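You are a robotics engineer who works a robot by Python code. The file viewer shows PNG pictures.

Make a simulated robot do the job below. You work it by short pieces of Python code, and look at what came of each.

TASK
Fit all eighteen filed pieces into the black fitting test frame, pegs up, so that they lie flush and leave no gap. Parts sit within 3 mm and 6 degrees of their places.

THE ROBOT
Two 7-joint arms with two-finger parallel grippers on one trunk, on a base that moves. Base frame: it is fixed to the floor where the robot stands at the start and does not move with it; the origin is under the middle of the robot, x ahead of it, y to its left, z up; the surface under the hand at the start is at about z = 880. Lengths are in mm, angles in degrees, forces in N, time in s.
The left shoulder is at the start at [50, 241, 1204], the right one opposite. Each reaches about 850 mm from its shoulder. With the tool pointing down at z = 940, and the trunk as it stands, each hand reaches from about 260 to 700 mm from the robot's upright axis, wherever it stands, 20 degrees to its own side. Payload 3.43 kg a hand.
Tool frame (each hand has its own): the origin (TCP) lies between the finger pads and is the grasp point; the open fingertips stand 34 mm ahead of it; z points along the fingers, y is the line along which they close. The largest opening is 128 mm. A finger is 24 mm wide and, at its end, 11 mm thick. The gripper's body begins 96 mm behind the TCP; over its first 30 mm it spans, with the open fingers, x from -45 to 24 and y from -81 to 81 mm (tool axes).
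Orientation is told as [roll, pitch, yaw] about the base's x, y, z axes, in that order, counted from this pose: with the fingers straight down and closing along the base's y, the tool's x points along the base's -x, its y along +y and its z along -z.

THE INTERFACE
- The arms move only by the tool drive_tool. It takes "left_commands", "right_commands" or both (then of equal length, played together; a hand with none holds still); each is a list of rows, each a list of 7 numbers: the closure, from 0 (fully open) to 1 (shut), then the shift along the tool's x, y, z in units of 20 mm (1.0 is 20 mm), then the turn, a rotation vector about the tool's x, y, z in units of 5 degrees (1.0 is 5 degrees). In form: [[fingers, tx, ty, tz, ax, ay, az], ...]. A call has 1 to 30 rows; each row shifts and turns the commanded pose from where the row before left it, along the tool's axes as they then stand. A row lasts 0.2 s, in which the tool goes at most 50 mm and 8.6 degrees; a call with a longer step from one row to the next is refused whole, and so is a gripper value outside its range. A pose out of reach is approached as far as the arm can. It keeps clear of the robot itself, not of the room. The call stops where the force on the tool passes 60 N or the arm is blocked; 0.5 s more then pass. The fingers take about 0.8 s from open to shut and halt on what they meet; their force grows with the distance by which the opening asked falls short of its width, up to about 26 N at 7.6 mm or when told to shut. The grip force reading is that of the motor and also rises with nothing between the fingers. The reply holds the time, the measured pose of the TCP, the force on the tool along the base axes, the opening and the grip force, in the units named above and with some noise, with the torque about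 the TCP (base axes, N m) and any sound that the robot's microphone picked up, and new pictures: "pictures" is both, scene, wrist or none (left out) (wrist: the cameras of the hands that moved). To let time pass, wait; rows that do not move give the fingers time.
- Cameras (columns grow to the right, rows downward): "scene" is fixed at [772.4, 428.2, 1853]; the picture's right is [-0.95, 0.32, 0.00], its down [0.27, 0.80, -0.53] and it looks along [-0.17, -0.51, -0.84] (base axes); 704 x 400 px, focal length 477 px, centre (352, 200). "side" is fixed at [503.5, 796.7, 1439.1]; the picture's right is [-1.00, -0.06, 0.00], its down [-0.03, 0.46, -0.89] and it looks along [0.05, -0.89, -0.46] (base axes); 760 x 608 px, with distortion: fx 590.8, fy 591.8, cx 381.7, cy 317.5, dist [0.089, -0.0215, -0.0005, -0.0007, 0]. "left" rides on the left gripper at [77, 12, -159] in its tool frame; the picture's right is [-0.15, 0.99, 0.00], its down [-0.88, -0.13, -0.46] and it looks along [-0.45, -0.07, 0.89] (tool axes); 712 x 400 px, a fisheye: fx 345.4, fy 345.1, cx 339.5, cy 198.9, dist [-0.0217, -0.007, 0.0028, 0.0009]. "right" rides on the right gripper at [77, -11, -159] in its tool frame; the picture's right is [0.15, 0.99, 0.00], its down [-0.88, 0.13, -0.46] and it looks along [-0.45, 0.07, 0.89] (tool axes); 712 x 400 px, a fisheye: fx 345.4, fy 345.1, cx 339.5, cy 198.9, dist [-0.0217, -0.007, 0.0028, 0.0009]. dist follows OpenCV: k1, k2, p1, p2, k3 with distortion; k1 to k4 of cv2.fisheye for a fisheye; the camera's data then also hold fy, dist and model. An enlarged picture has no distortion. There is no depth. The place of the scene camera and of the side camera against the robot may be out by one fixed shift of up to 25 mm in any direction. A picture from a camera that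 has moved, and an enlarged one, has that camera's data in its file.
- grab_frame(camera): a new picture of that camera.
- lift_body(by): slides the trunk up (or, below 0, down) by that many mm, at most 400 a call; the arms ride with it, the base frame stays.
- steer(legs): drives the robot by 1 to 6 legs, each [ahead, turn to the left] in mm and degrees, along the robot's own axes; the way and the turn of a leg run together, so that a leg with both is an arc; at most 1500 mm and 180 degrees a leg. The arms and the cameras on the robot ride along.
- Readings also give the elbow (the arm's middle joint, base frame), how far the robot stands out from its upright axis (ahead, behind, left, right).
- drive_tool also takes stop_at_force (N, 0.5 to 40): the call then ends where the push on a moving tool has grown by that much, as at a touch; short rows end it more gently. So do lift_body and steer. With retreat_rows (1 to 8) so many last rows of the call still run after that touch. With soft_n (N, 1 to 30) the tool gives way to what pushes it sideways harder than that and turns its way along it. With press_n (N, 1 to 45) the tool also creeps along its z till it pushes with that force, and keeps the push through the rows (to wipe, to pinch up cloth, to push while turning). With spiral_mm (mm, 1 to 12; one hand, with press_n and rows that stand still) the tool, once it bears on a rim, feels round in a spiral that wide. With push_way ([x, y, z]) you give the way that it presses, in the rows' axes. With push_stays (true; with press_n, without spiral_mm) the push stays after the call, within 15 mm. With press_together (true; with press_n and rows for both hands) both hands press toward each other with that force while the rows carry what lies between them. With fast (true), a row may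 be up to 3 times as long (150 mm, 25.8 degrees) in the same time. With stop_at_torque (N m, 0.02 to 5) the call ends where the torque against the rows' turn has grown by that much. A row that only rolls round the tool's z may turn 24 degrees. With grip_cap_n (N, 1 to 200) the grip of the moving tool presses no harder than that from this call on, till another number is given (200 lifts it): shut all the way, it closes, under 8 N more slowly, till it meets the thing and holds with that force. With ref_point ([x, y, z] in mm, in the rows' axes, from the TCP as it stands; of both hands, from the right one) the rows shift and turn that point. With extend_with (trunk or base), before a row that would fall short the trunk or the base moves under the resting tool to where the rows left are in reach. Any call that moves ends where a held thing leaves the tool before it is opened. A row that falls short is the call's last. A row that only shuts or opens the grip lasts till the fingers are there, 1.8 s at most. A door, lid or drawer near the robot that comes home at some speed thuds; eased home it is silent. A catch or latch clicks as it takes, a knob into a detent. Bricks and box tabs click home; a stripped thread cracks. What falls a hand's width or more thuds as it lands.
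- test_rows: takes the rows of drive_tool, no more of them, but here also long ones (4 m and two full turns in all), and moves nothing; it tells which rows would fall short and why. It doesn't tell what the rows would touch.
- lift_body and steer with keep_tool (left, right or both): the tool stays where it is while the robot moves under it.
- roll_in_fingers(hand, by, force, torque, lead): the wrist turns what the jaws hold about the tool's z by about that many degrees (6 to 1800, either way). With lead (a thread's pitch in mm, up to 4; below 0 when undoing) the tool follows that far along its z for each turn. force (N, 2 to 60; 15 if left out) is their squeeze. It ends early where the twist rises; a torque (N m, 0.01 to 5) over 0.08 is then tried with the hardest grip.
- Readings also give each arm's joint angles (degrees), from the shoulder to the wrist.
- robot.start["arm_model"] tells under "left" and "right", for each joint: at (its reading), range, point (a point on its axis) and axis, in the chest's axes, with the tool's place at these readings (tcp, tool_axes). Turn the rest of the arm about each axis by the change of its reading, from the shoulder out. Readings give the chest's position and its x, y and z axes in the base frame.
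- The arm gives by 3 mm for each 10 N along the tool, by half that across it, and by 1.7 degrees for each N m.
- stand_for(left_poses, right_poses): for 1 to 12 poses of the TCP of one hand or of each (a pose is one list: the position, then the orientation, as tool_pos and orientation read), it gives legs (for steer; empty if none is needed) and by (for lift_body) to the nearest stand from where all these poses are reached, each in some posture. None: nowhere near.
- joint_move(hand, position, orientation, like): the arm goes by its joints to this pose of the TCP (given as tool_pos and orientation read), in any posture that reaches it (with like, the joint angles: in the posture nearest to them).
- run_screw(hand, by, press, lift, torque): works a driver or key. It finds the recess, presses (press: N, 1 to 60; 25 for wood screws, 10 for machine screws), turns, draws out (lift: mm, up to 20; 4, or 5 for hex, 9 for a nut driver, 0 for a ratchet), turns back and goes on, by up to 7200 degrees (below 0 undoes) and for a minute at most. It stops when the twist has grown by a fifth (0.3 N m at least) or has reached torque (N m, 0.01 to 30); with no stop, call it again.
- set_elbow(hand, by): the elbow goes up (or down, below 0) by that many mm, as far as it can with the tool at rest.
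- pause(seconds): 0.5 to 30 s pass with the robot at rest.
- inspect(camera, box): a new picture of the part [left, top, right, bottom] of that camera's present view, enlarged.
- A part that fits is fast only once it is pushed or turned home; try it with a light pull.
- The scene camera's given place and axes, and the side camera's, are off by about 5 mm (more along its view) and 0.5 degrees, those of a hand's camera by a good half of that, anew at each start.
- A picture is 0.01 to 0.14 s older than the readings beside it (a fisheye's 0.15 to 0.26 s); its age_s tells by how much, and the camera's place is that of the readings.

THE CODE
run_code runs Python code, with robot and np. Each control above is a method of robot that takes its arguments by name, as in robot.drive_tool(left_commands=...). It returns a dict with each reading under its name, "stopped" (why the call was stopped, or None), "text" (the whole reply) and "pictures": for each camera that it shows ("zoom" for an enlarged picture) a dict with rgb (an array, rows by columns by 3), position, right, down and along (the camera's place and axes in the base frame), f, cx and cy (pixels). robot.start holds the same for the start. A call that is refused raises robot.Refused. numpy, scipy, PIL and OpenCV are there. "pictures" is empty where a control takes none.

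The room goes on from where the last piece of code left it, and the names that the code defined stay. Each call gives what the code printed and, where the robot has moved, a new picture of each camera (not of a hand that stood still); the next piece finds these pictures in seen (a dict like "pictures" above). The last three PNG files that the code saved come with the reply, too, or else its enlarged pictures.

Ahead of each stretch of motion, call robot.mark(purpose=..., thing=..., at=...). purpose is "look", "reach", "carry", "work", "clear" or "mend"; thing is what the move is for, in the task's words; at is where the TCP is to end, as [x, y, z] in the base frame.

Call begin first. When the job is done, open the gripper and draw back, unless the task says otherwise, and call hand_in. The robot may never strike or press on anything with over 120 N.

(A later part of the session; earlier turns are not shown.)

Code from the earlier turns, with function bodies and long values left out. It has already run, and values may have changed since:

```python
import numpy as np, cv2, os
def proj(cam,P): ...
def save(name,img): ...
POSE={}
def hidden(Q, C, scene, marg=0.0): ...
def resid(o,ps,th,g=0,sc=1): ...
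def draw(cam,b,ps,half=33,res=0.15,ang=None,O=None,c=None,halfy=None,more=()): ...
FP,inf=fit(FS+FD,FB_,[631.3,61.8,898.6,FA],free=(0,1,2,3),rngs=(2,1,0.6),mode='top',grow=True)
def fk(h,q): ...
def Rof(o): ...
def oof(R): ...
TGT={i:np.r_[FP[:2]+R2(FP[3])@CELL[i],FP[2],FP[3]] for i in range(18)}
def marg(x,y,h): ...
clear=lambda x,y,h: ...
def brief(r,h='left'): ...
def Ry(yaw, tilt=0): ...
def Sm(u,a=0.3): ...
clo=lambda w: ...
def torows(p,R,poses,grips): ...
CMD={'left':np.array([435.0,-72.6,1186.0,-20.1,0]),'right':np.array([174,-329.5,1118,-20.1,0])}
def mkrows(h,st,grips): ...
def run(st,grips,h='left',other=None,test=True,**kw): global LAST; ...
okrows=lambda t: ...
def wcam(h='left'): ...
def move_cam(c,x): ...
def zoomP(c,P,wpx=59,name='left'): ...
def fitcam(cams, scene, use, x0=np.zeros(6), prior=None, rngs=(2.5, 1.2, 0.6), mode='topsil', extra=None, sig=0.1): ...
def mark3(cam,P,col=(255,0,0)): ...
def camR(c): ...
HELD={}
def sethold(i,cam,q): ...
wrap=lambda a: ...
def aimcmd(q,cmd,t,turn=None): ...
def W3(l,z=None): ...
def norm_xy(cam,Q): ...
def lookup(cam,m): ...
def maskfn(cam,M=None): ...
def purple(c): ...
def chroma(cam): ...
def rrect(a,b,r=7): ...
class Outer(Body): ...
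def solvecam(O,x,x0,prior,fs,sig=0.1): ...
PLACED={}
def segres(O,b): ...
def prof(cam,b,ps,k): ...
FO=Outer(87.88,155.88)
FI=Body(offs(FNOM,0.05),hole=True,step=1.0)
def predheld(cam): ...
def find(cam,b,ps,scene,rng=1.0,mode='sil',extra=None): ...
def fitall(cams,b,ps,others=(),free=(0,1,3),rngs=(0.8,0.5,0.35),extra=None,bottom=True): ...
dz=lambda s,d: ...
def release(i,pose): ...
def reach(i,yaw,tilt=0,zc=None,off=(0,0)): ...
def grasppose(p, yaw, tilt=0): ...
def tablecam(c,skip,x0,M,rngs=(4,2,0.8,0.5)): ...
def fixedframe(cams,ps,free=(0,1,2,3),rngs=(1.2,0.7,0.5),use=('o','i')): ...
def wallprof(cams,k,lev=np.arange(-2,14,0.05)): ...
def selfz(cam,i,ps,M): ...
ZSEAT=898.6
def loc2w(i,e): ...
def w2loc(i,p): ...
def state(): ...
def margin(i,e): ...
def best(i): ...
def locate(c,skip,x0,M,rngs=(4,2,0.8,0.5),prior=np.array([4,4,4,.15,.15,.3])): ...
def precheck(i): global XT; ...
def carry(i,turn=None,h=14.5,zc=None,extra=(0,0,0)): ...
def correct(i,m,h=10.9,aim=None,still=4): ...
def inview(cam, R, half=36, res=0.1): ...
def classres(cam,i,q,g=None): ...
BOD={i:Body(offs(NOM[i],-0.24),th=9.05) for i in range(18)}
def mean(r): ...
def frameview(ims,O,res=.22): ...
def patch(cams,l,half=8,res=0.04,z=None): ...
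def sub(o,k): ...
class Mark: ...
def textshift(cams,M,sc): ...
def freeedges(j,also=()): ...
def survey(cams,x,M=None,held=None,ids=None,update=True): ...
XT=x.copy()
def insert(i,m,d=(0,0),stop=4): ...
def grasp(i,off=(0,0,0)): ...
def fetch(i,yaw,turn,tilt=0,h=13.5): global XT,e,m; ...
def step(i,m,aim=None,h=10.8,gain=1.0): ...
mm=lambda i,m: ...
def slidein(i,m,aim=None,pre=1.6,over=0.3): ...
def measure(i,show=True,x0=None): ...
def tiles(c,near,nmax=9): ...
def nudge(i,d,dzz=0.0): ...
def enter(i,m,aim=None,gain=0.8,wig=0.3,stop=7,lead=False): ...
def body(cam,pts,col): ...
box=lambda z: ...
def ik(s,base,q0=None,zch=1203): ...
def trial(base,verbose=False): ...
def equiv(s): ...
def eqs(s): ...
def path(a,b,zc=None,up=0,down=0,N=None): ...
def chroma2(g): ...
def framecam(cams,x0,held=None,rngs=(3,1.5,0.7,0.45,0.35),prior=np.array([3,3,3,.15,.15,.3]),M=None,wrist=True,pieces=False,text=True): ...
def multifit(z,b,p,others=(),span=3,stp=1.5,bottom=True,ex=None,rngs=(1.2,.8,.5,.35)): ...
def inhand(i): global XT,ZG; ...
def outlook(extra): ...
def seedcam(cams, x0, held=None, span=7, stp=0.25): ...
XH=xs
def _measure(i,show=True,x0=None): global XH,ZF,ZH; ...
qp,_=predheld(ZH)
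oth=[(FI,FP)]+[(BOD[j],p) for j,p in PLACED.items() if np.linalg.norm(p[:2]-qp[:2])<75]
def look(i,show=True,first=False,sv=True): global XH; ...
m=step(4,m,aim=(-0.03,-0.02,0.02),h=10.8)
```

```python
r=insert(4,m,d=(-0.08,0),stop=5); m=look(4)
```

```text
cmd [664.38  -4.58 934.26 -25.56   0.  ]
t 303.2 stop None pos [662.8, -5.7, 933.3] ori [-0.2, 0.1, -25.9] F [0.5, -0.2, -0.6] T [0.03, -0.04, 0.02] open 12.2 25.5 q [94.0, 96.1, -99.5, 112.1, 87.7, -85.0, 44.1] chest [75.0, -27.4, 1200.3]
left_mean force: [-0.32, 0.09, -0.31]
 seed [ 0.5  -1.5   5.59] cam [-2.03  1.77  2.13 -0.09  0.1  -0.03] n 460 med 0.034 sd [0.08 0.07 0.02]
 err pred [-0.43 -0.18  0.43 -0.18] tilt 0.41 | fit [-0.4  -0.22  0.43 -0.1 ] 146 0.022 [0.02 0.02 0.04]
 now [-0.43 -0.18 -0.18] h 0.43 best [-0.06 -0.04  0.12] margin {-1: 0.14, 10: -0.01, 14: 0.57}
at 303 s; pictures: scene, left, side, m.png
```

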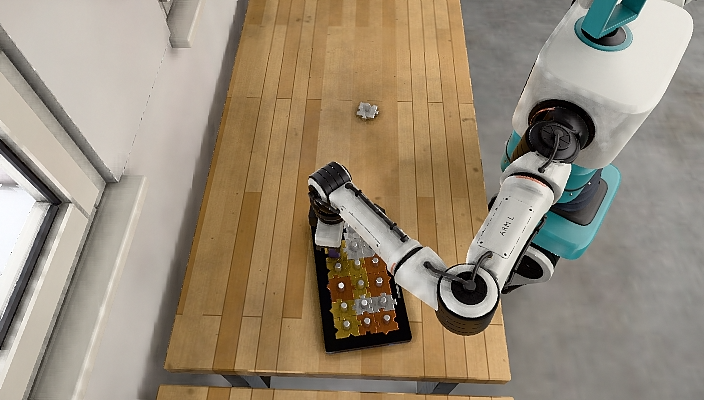

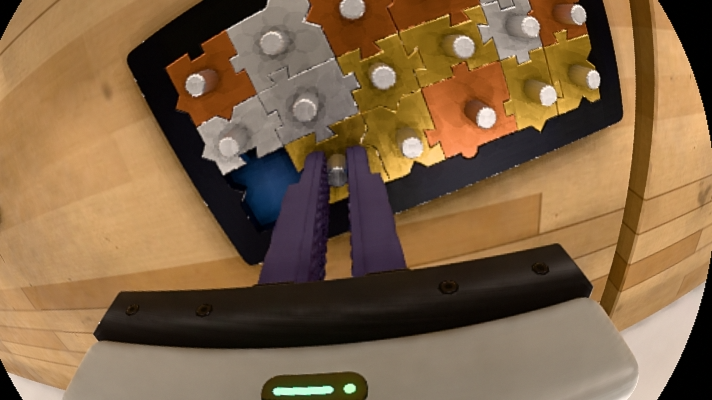

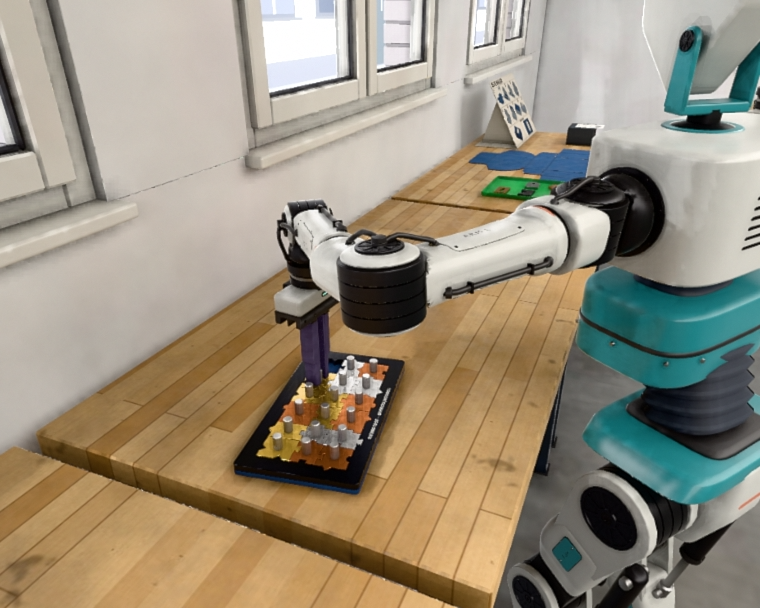

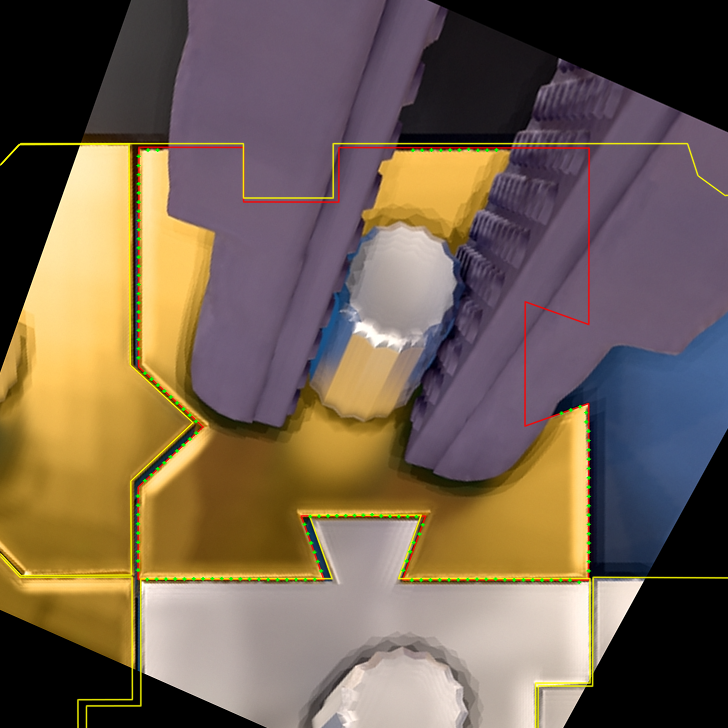

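```python
survey(ZF[0],ZF[1],held=(BOD[4],m),update=False)
for e_ in((-0.43,-0.2,-0.15),(0,0,0)): print(e_,{k:(v[0],[float(u) for u in v[1]]) for k,v in outlook({4:loc2w(4,e_)}).items()})
print(POSE[5], TGT[5])
```

```text
piece 13 was [ 0.15 -0.    0.05] seen [0.24 0.3  0.66] 29 0.013 [0.03 0.14 0.16] 
   piece 8 was [ 0.17  0.28 -0.19] seen [ 0.23  0.03 -0.05] 264 0.058 [0.02 0.02 0.05] *
   piece 12 was [ 0.   -0.1   0.07] seen [ 0.01 -0.08 -0.21] 146 0.031 [0.02 0.02 0.04] *
   piece 6 was [ 0.33 -0.27 -0.27] seen [ 0.3  -0.33 -0.15] 136 0.035 [0.02 0.02 0.06] *
   piece 14 was [0.1 0.2 0.3] seen [ 0.06 -0.14  0.41] 176 0.039 [0.02 0.02 0.07] *
   piece 0 was [ 0.29  0.06 -0.27] seen [-0.04 -0.04  0.09] 10 0.02 [0.17 0.09 0.3 ] 
   piece 15 was [-0.15 -0.55  0.  ] seen [-0.17 -0.58  0.21] 74 0.035 [0.02 0.06 0.1 ] *
   piece 10 was [ 0.28 -0.5   0.05] seen [ 0.19 -0.43 -0.16] 63 0.027 [0.02 0.06 0.07] *
   piece 2 was [-0.5  0.2  0.1] seen [-0.51  0.13  0.15] 92 0.044 [0.02 0.07 0.06] 
(-0.43, -0.2, -0.15) {5: (0.33, [-0.06, 0.07])}
(0, 0, 0) {5: (0.35, [-0.06, 0.09])}
[ 449.73023147 -383.95736147  890.6         -35.08928166] [650.68750739 -53.11868133 898.6        -10.27931433]
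at 303 s; pictures: none, as the robot has not moved
```

```python
r=release(4,loc2w(4,(-0.4,-0.18,-0.15)))
fetch(5,-30,25)
print(segres(ZF[2]['O'],FO)); print(segres(ZF[2]['O'],FI))
```

```text
cmd [664.38  -4.58 966.26 -25.56   0.  ]
t 304.9 stop None pos [662.9, -6.6, 964.1] ori [-0.2, 0.0, -25.8] F [0.1, 0.6, -0.3] T [-0.02, 0.04, -0.02] open 20.4 0.1 q [95.9, 96.5, -95.3, 112.5, 89.7, -90.6, 44.1] chest [75.1, -27.4, 1200.3]
cmd [ 449.73 -383.96  957.    -30.      0.  ]
t 308.0 stop None pos [448.1, -384.2, 955.8] ori [0.2, -0.4, -30.2] F [-0.3, -0.6, 0.0] T [-0.02, 0.04, 0.03] open 29.1 0.0 q [92.2, 22.4, -94.8, 83.5, 92.2, -86.5, 84.5] chest [75.1, -27.3, 1200.4]
 pre: score 112 n 133 med 0.036 shift [ 0.13 -0.79  0.   -0.09] tcp-cmd [-5.  -1.4  1.7]
cmd [ 454.73 -382.55  925.7   -30.      0.  ]
t 310.1 stop None pos [453.4, -383.6, 924.7] ori [0.1, -0.4, -30.2] F [-0.7, 0.1, 0.2] T [0.01, 0.02, 0.01] open 12.5 26.0 q [89.1, 22.7, -95.9, 82.8, 89.7, -83.8, 83.8] chest [75.0, -27.5, 1200.3]
 cam [-1.68  0.18  3.   -0.05  0.    0.  ] [] 0 n 0 med 0 sd [9. 9. 9.] score 170
 in hand [ 0.07 -0.04 -0.27 -0.07] n 191 med 0.017 [0.03 0.02 0.11 0.04] | top only [ 0.11 -0.06 -0.35 -0.04] 0.031 0.14
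 used dz -0.26 tool coords [ 0.1   0.6  37.56]
cmd [655.83 -51.63 947.46  -5.17   0.  ]
t 314.2 stop None pos [654.2, -51.7, 946.1] ori [-0.3, -0.1, -5.4] F [0.1, -0.4, -1.6] T [0.01, 0.01, 0.0] open 12.5 25.8 q [92.0, 88.6, -95.3, 111.5, 88.8, -86.6, 71.2] chest [74.6, -27.9, 1198.2]
 seed [-0.5  -0.75  5.69] cam [-1.81 -0.25  3.29  0.1  -0.04 -0.12] n 383 med 0.027 sd [0.1  0.14 0.1 ]
 err pred [-0.12 -0.86 12.49 -0.08] tilt 0.39 | fit [-0.05 -0.85 12.49  0.  ] 138 0.056 [0.03 0.02 0.06]
 with bottom edges [-0.12 -0.86  0.02] 182 0.038
   piece 8 was [ 0.17  0.28 -0.19] seen [ 0.22  0.14 -0.2 ] 70 0.025 [0.04 0.02 0.08] *
   piece 6 was [ 0.33 -0.27 -0.27] seen [ 0.06 -0.33 -0.14] 219 0.023 [0.02 0.01 0.04] *
   piece 14 was [0.1 0.2 0.3] seen [-0.14 -0.35  0.16] 79 0.045 [0.02 0.06 0.1 ] *
   piece 2 was [-0.5  0.2  0.1] seen [-0.63  0.01  0.08] 109 0.034 [0.02 0.06 0.05] *
   piece 4 was [-0.4  -0.18 -0.15] seen [-0.76 -0.01 -0.18] 172 0.037 [0.01 0.02 0.04] *
 now [-0.12 -0.86 -0.02] h 12.49 best [-0.07  0.08 -0.05] margin {-1: -0.47, 4: 0.24, 6: 0.25}
{0: 0.0, 2: 0.0, 6: -0.0}
Traceback (most recent call last):
  File "code124", line 4, in <module>
    print(segres(ZF[2]['O'],FO)); print(segres(ZF[2]['O'],FI))
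                                        ~~~~~~^^^^^^^^^^^^^^^
  File "code26", line 61, in segres
    O=[o for o in O if o['b'] is b]; K=np.concatenate([o['K'] for o in O]); r=np.concatenate([resid(o,o['ps'],b.th) for o in O])
                                       ~~~~~~~~~~~~~~^^^^^^^^^^^^^^^^^^^^^
ValueError: need at least one array to concatenate
at 314 s; pictures: scene, left, side, p.png, g.png, m.png
```

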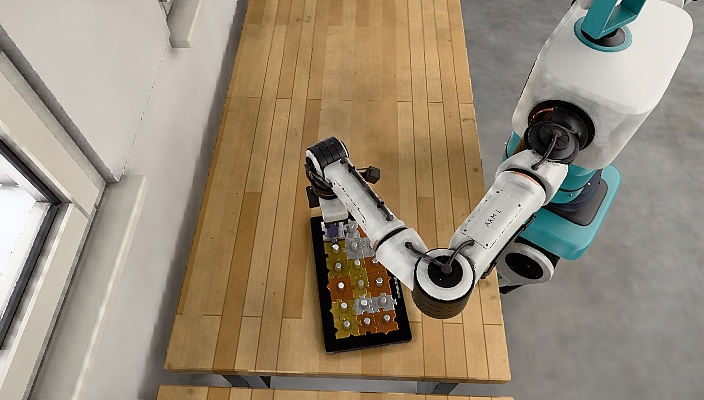

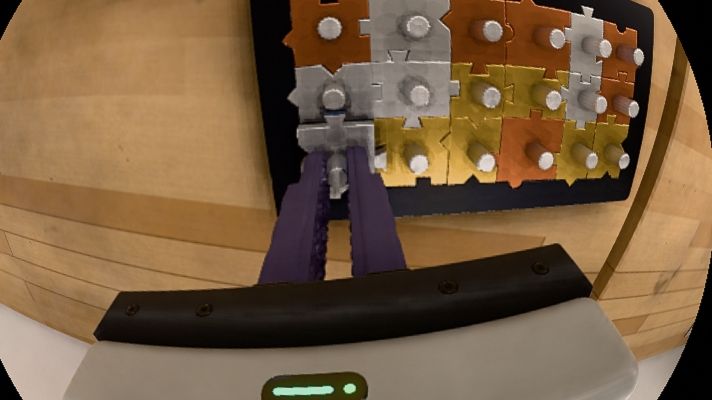

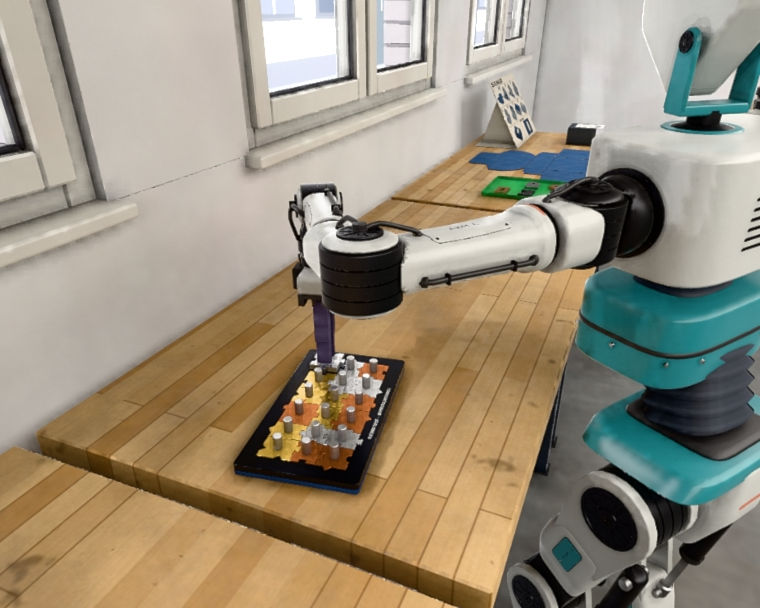

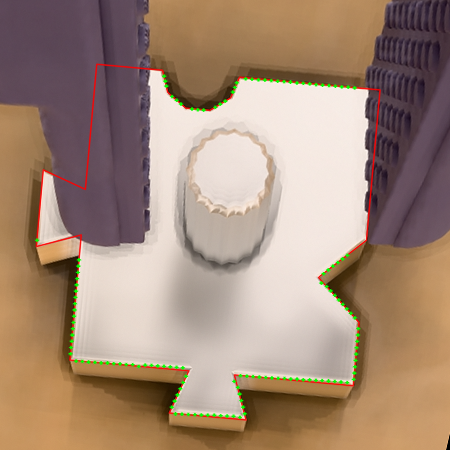

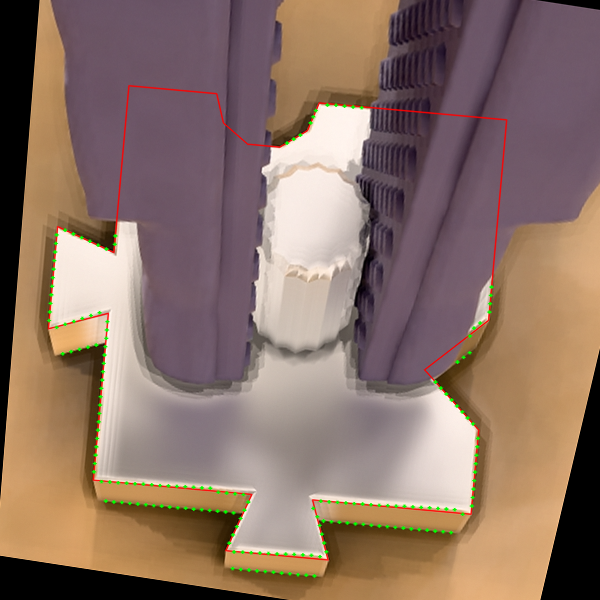

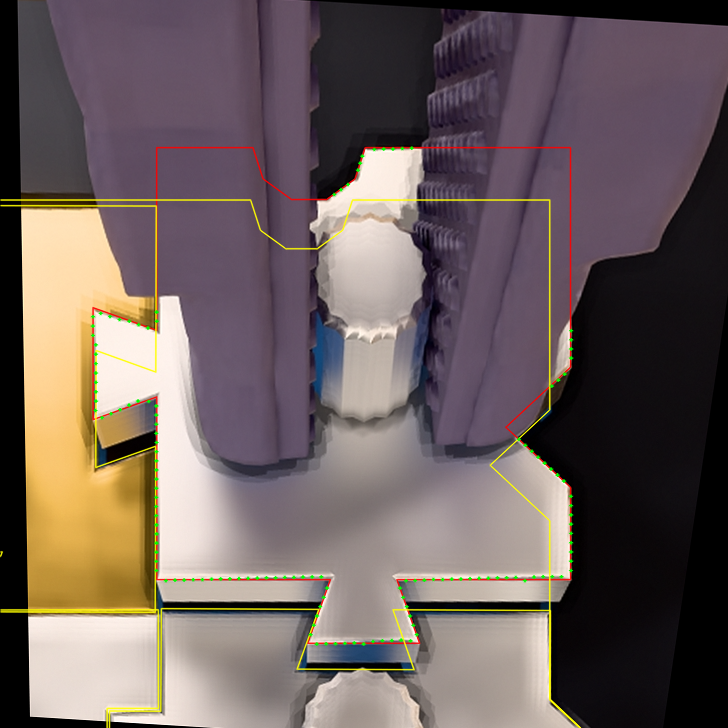

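```python
for j,e_ in {4:(-0.62,-0.05,-0.17),6:(0.15,-0.31,-0.15)}.items(): PLACED[j]=loc2w(j,e_)
print(best(5))
m=step(5,m,aim=(-0.25,0.05,-0.03),h=10.8)
```

```text
[-0.1810018  0.103663   0.0523402]
cmd [655.87 -50.71 945.76  -5.18   0.  ]
t 315.9 stop None pos [655.8, -51.2, 944.7] ori [-0.3, -0.1, -5.4] F [-0.8, 0.1, -1.0] T [0.0, 0.0, 0.03] open 12.5 25.3 q [91.9, 88.8, -95.3, 111.5, 88.8, -86.5, 71.1] chest [74.6, -27.9, 1198.2]
 seed [1.75 0.75 5.12] cam [-2.6  -0.1   2.07  0.11  0.   -0.04] n 451 med 0.025 sd [0.08 0.14 0.08]
 err pred [ 0.29  0.29 11.18 -0.05] tilt 0.4 | fit [ 0.36  0.3  11.18  0.03] 138 0.059 [0.03 0.02 0.06]
 with bottom edges [0.27 0.29 0.06] 185 0.037
 now [0.28 0.29 0.02] h 11.18 best [-0.18  0.1   0.05] margin {-1: -0.0, 4: 0.01, 6: 0.16}
 asked [-0.13  0.91 -0.01] got [0.4  1.15 0.04]
at 316 s; pictures: scene, side, m.png
```

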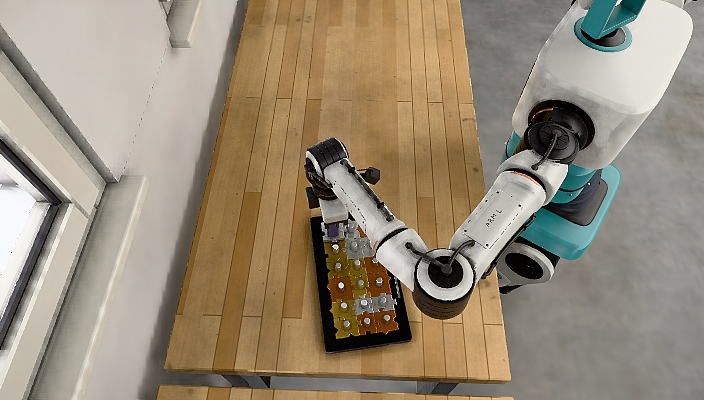

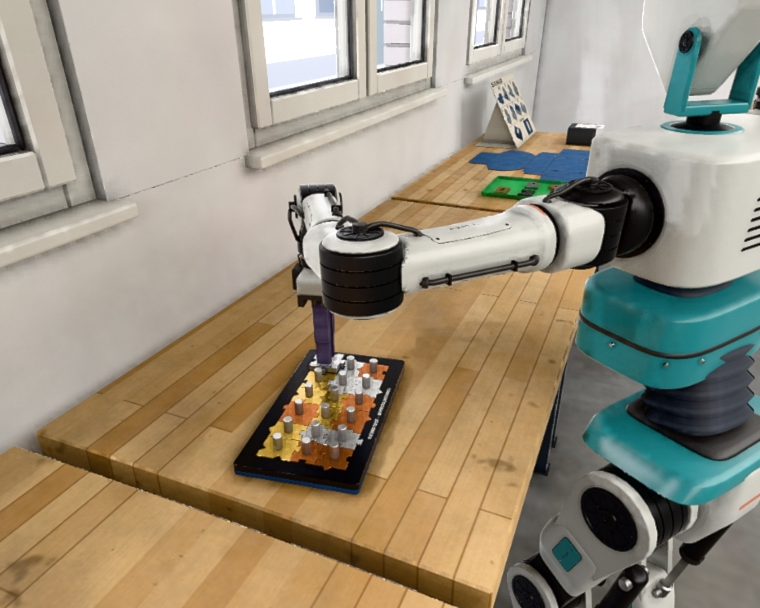

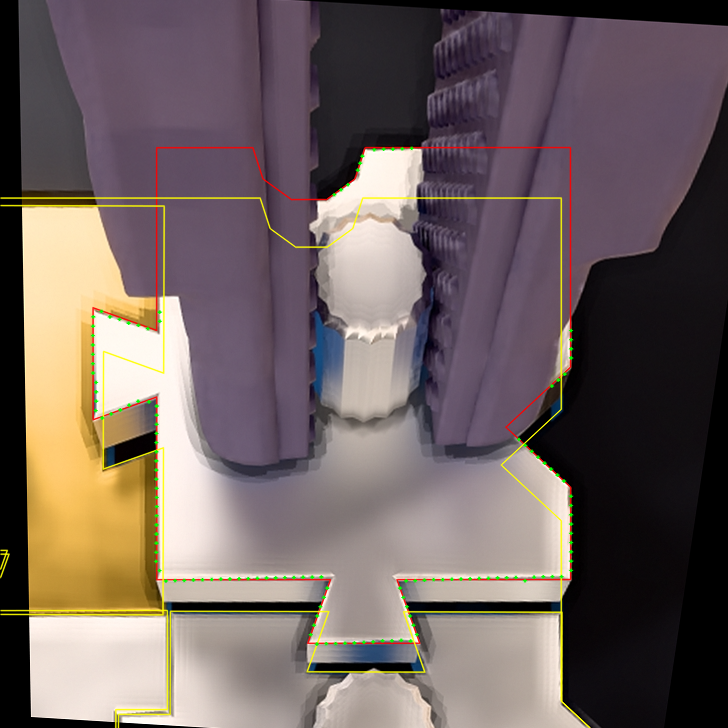

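```python
m=enter(5,m,aim=(-0.22,0.08,0.02),gain=0.9,wig=0.25)
```

```text
cmd [655.39 -50.81 934.24  -5.18   0.  ]
t 318.9 stop None pos [655.4, -52.1, 933.3] ori [-0.2, -0.2, -5.4] F [0.2, -0.5, -0.1] T [0.03, -0.01, 0.0] open 12.5 26.1 q [90.5, 88.6, -96.1, 111.4, 87.9, -84.6, 71.3] chest [74.4, -28.0, 1198.2]
left_mean force: [0.09, -0.51, -0.16]
 seed [0.75 0.75 6.39] cam [-3.73 -0.64  2.24  0.06 -0.01 -0.1 ] n 277 med 0.021 sd [0.15 0.16 0.17]
 err pred [-0.42  0.16 -0.49 -0.05] tilt 0.36 | fit [-0.38  0.17 -0.49  0.11] 128 0.04 [0.02 0.02 0.04]
 now [-0.42  0.16 -0.05] h -0.49 best [-0.18  0.1   0.05] margin {-1: 0.19, 4: 0.54, 6: 0.19}
at 319 s; pictures: scene, left, side, m.png
```

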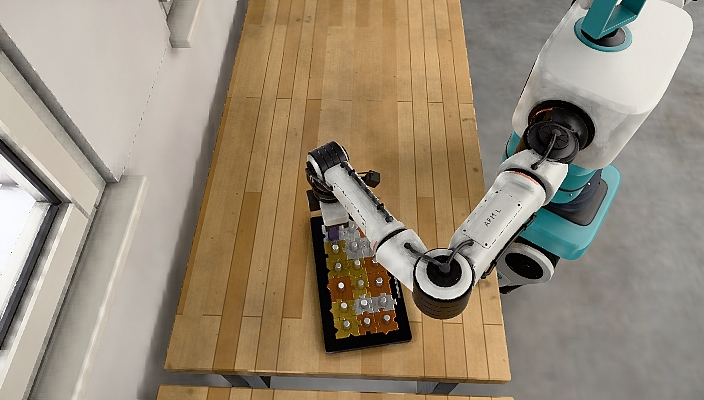

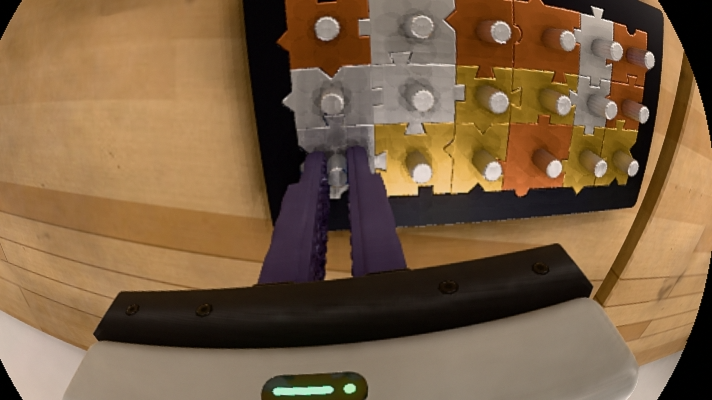

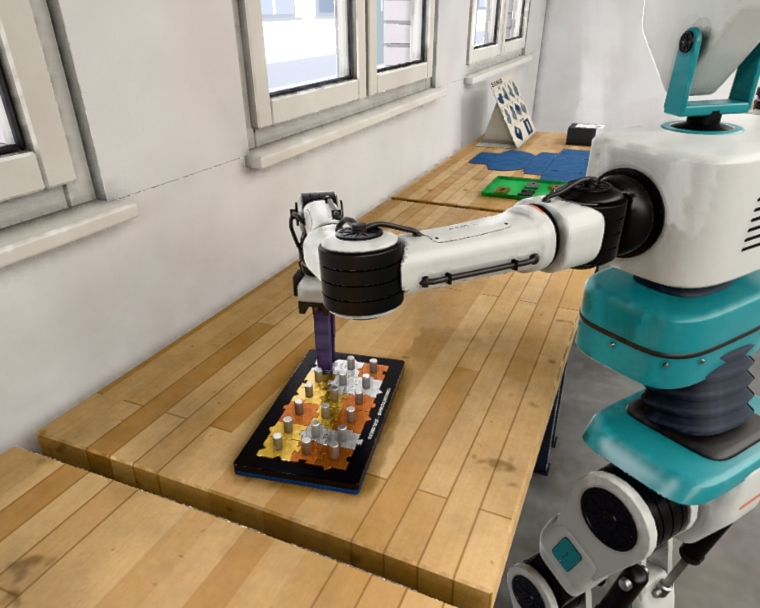

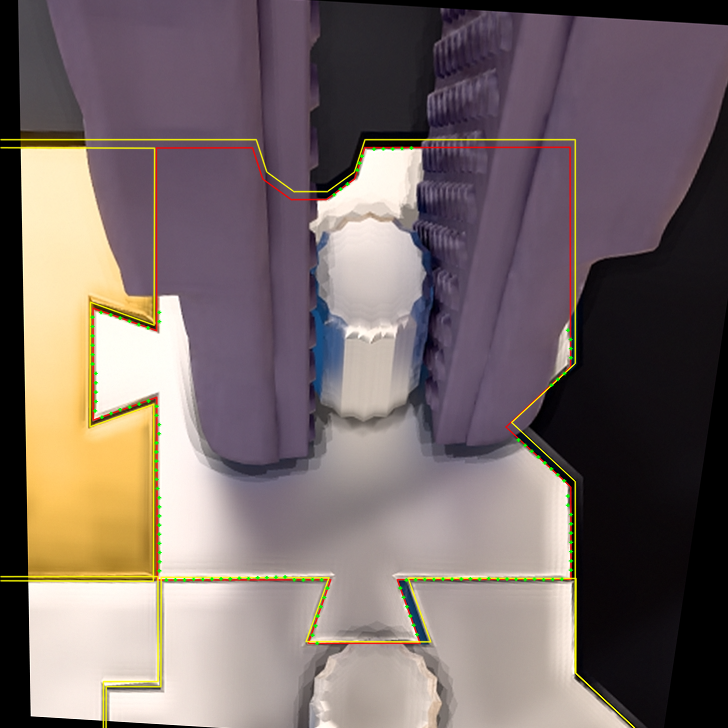

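```python
a=CMD['left'].copy(); PLACED[5]=loc2w(5,(-0.4,0.16,0)); HELD.clear()
b=np.array([610.,-140.,1060.,-15.,0.])
robot.mark(purpose='clear',thing='last filed piece in the frame; hand clear of the frame',at=[float(v) for v in b[:3]])
st=[a,dz(a,4),dz(a,17),dz(a,38)]
for u,v in((.08,.47),(.25,.64),(.48,.79),(.72,.9),(.91,.97),(1,1),(1,1),(1,1)):
    st.append(a+(b-a)*np.array([u,u,v,u,u]))
g=[clo(20)]*4+list(np.linspace(clo(26),0,6))+[0,0]
r=run(st,g)
print(r['text'][:900])
```

```text
cmd [ 610. -140. 1060.  -15.    0.]
t 322.1 stop None pos [608.8, -139.6, 1058.8] ori [-0.3, -0.3, -15.2] F [0.1, 0.2, -0.3] T [-0.03, -0.01, 0.01] open 128.0 0.1 q [101.7, 71.9, -86.9, 109.3, 98.1, -101.9, 76.9] chest [75.3, -28.8, 1204.6]
t: 322.1
left_tool_pos: [608.8, -139.6, 1058.8]
left_orientation: [-0.3, -0.3, -15.2]
left_wrist_force: [0.1, 0.2, -0.3]
left_mean force: [0.03, -0.48, 0.25]
left_ft_torque: [-0.03, -0.01, 0.01]
left_opening: 128.0
left_gripper_force: 0.1
left_joint angles: [101.7, 71.9, -86.9, 109.3, 98.1, -101.9, 76.9]
left_elbow: [600.5, 156.3, 1229.7]
right_tool_pos: [-137.5, -394.8, 1118.2]
right_orientation: [0.0, 0.0, -53.7]
right_wrist_force: [-0.1, 0.1, -0.9]
right_mean force: [0.35, 0.14, -0.07]
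right_ft_torque: [-0.02, 0.0, 0.0]
right_opening: 127.8
right_gripper_force: 0.1
right_joint angles: [61.1, 131.2, -33.0, 140.8, 128.3, -95.3, 21.1]
right_elbow: [-380.4, -220.1, 1311.7]
left joints allow a turn about the tool's z of: [250.0, -90.0]
trunk travel left (down, up): [-371.0, 30.0]
robot x, y, heading: [78.9, -26.7, -53.6]
stands out: [467.0, 280.0, 592.0, 553.0]
chest position: [75.3, -28.8
at 322 s; pictures: scene, left, side
```

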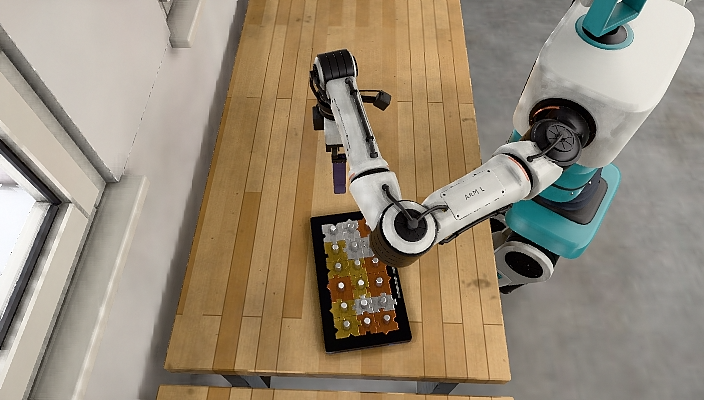

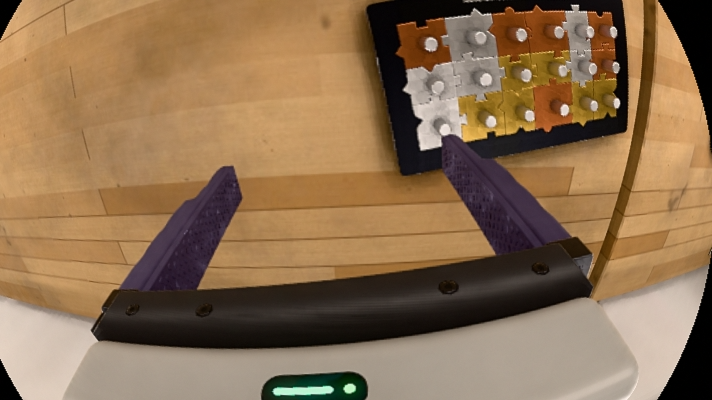

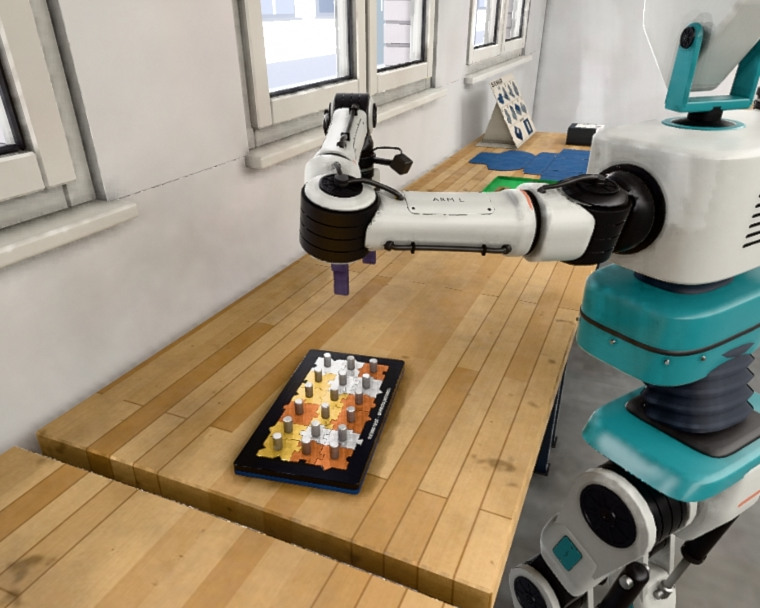

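```python
z1=robot.inspect(camera='side',box=[228,335,408,500])['pictures']['zoom']
z2=robot.inspect(camera='left',box=[385,0,520,160])['pictures']['zoom']
z3=robot.inspect(camera='left',box=[505,0,635,145])['pictures']['zoom']
z4=robot.inspect(camera='scene',box=[290,205,440,360])['pictures']['zoom']
def up(im,h=900): return cv2.resize(im,(int(im.shape[1]*h/im.shape[0]),h),interpolation=cv2.INTER_CUBIC)
save('a.png',up(z1['rgb'])); save('b.png',np.hstack([up(z2['rgb'],800),up(z3['rgb'],800)])); save('c.png',up(z4['rgb']))
```

```text
at 322 s; pictures: a.png, b.png, c.png
```

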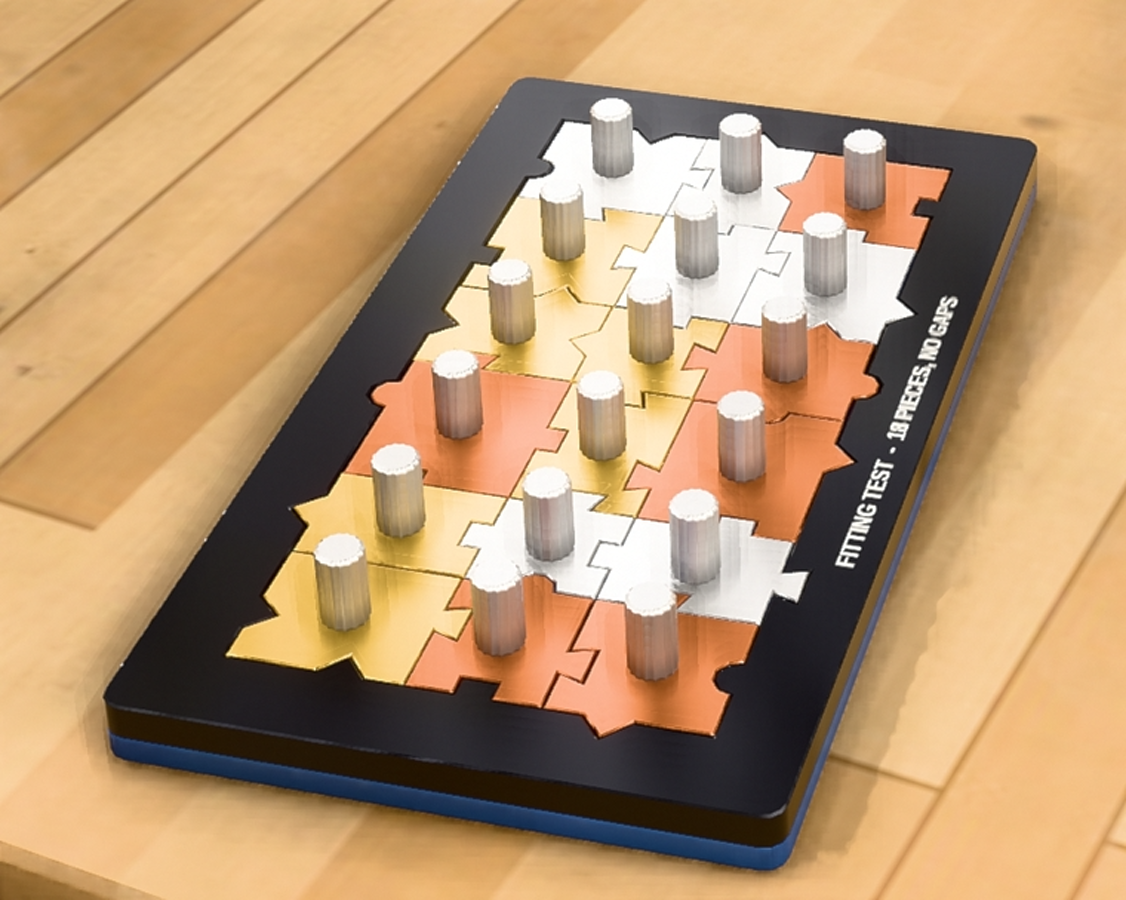

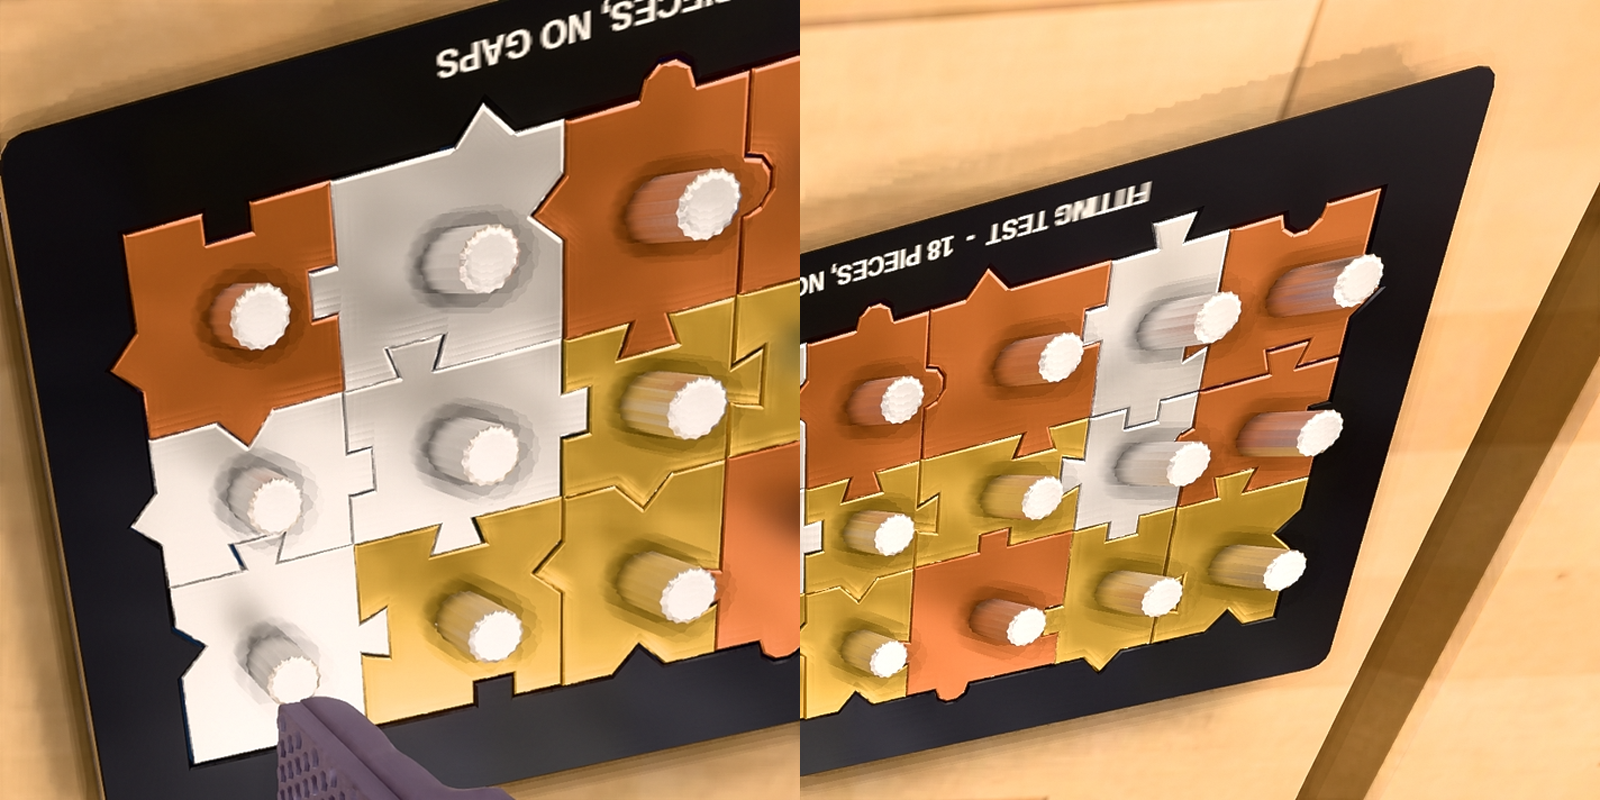

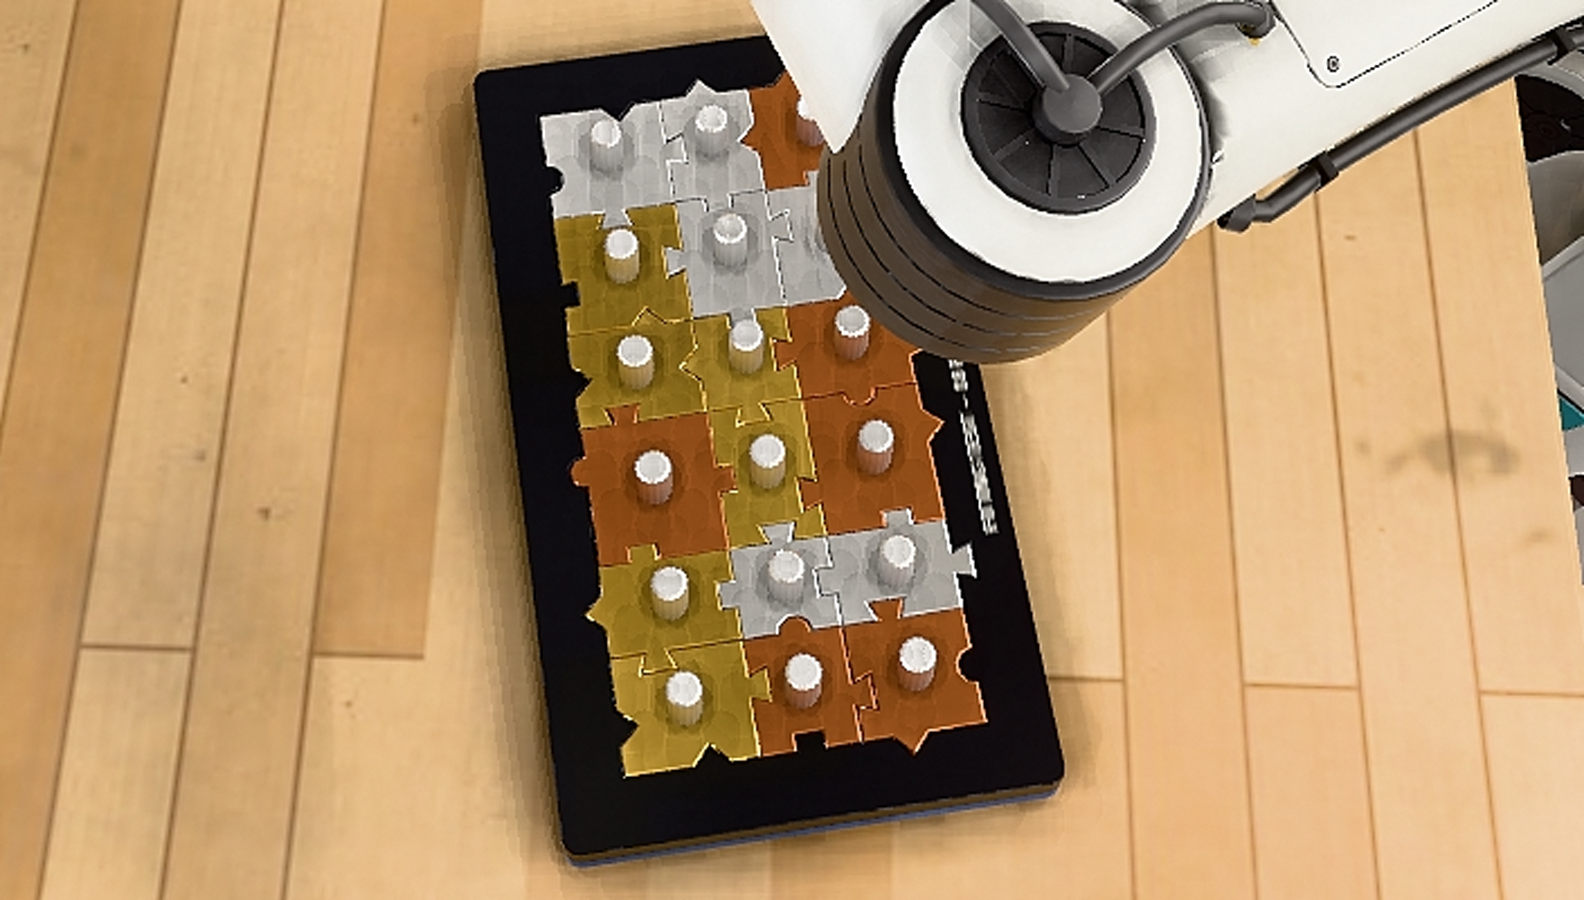

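Request:
hand_in()

```text
Handed in.
```

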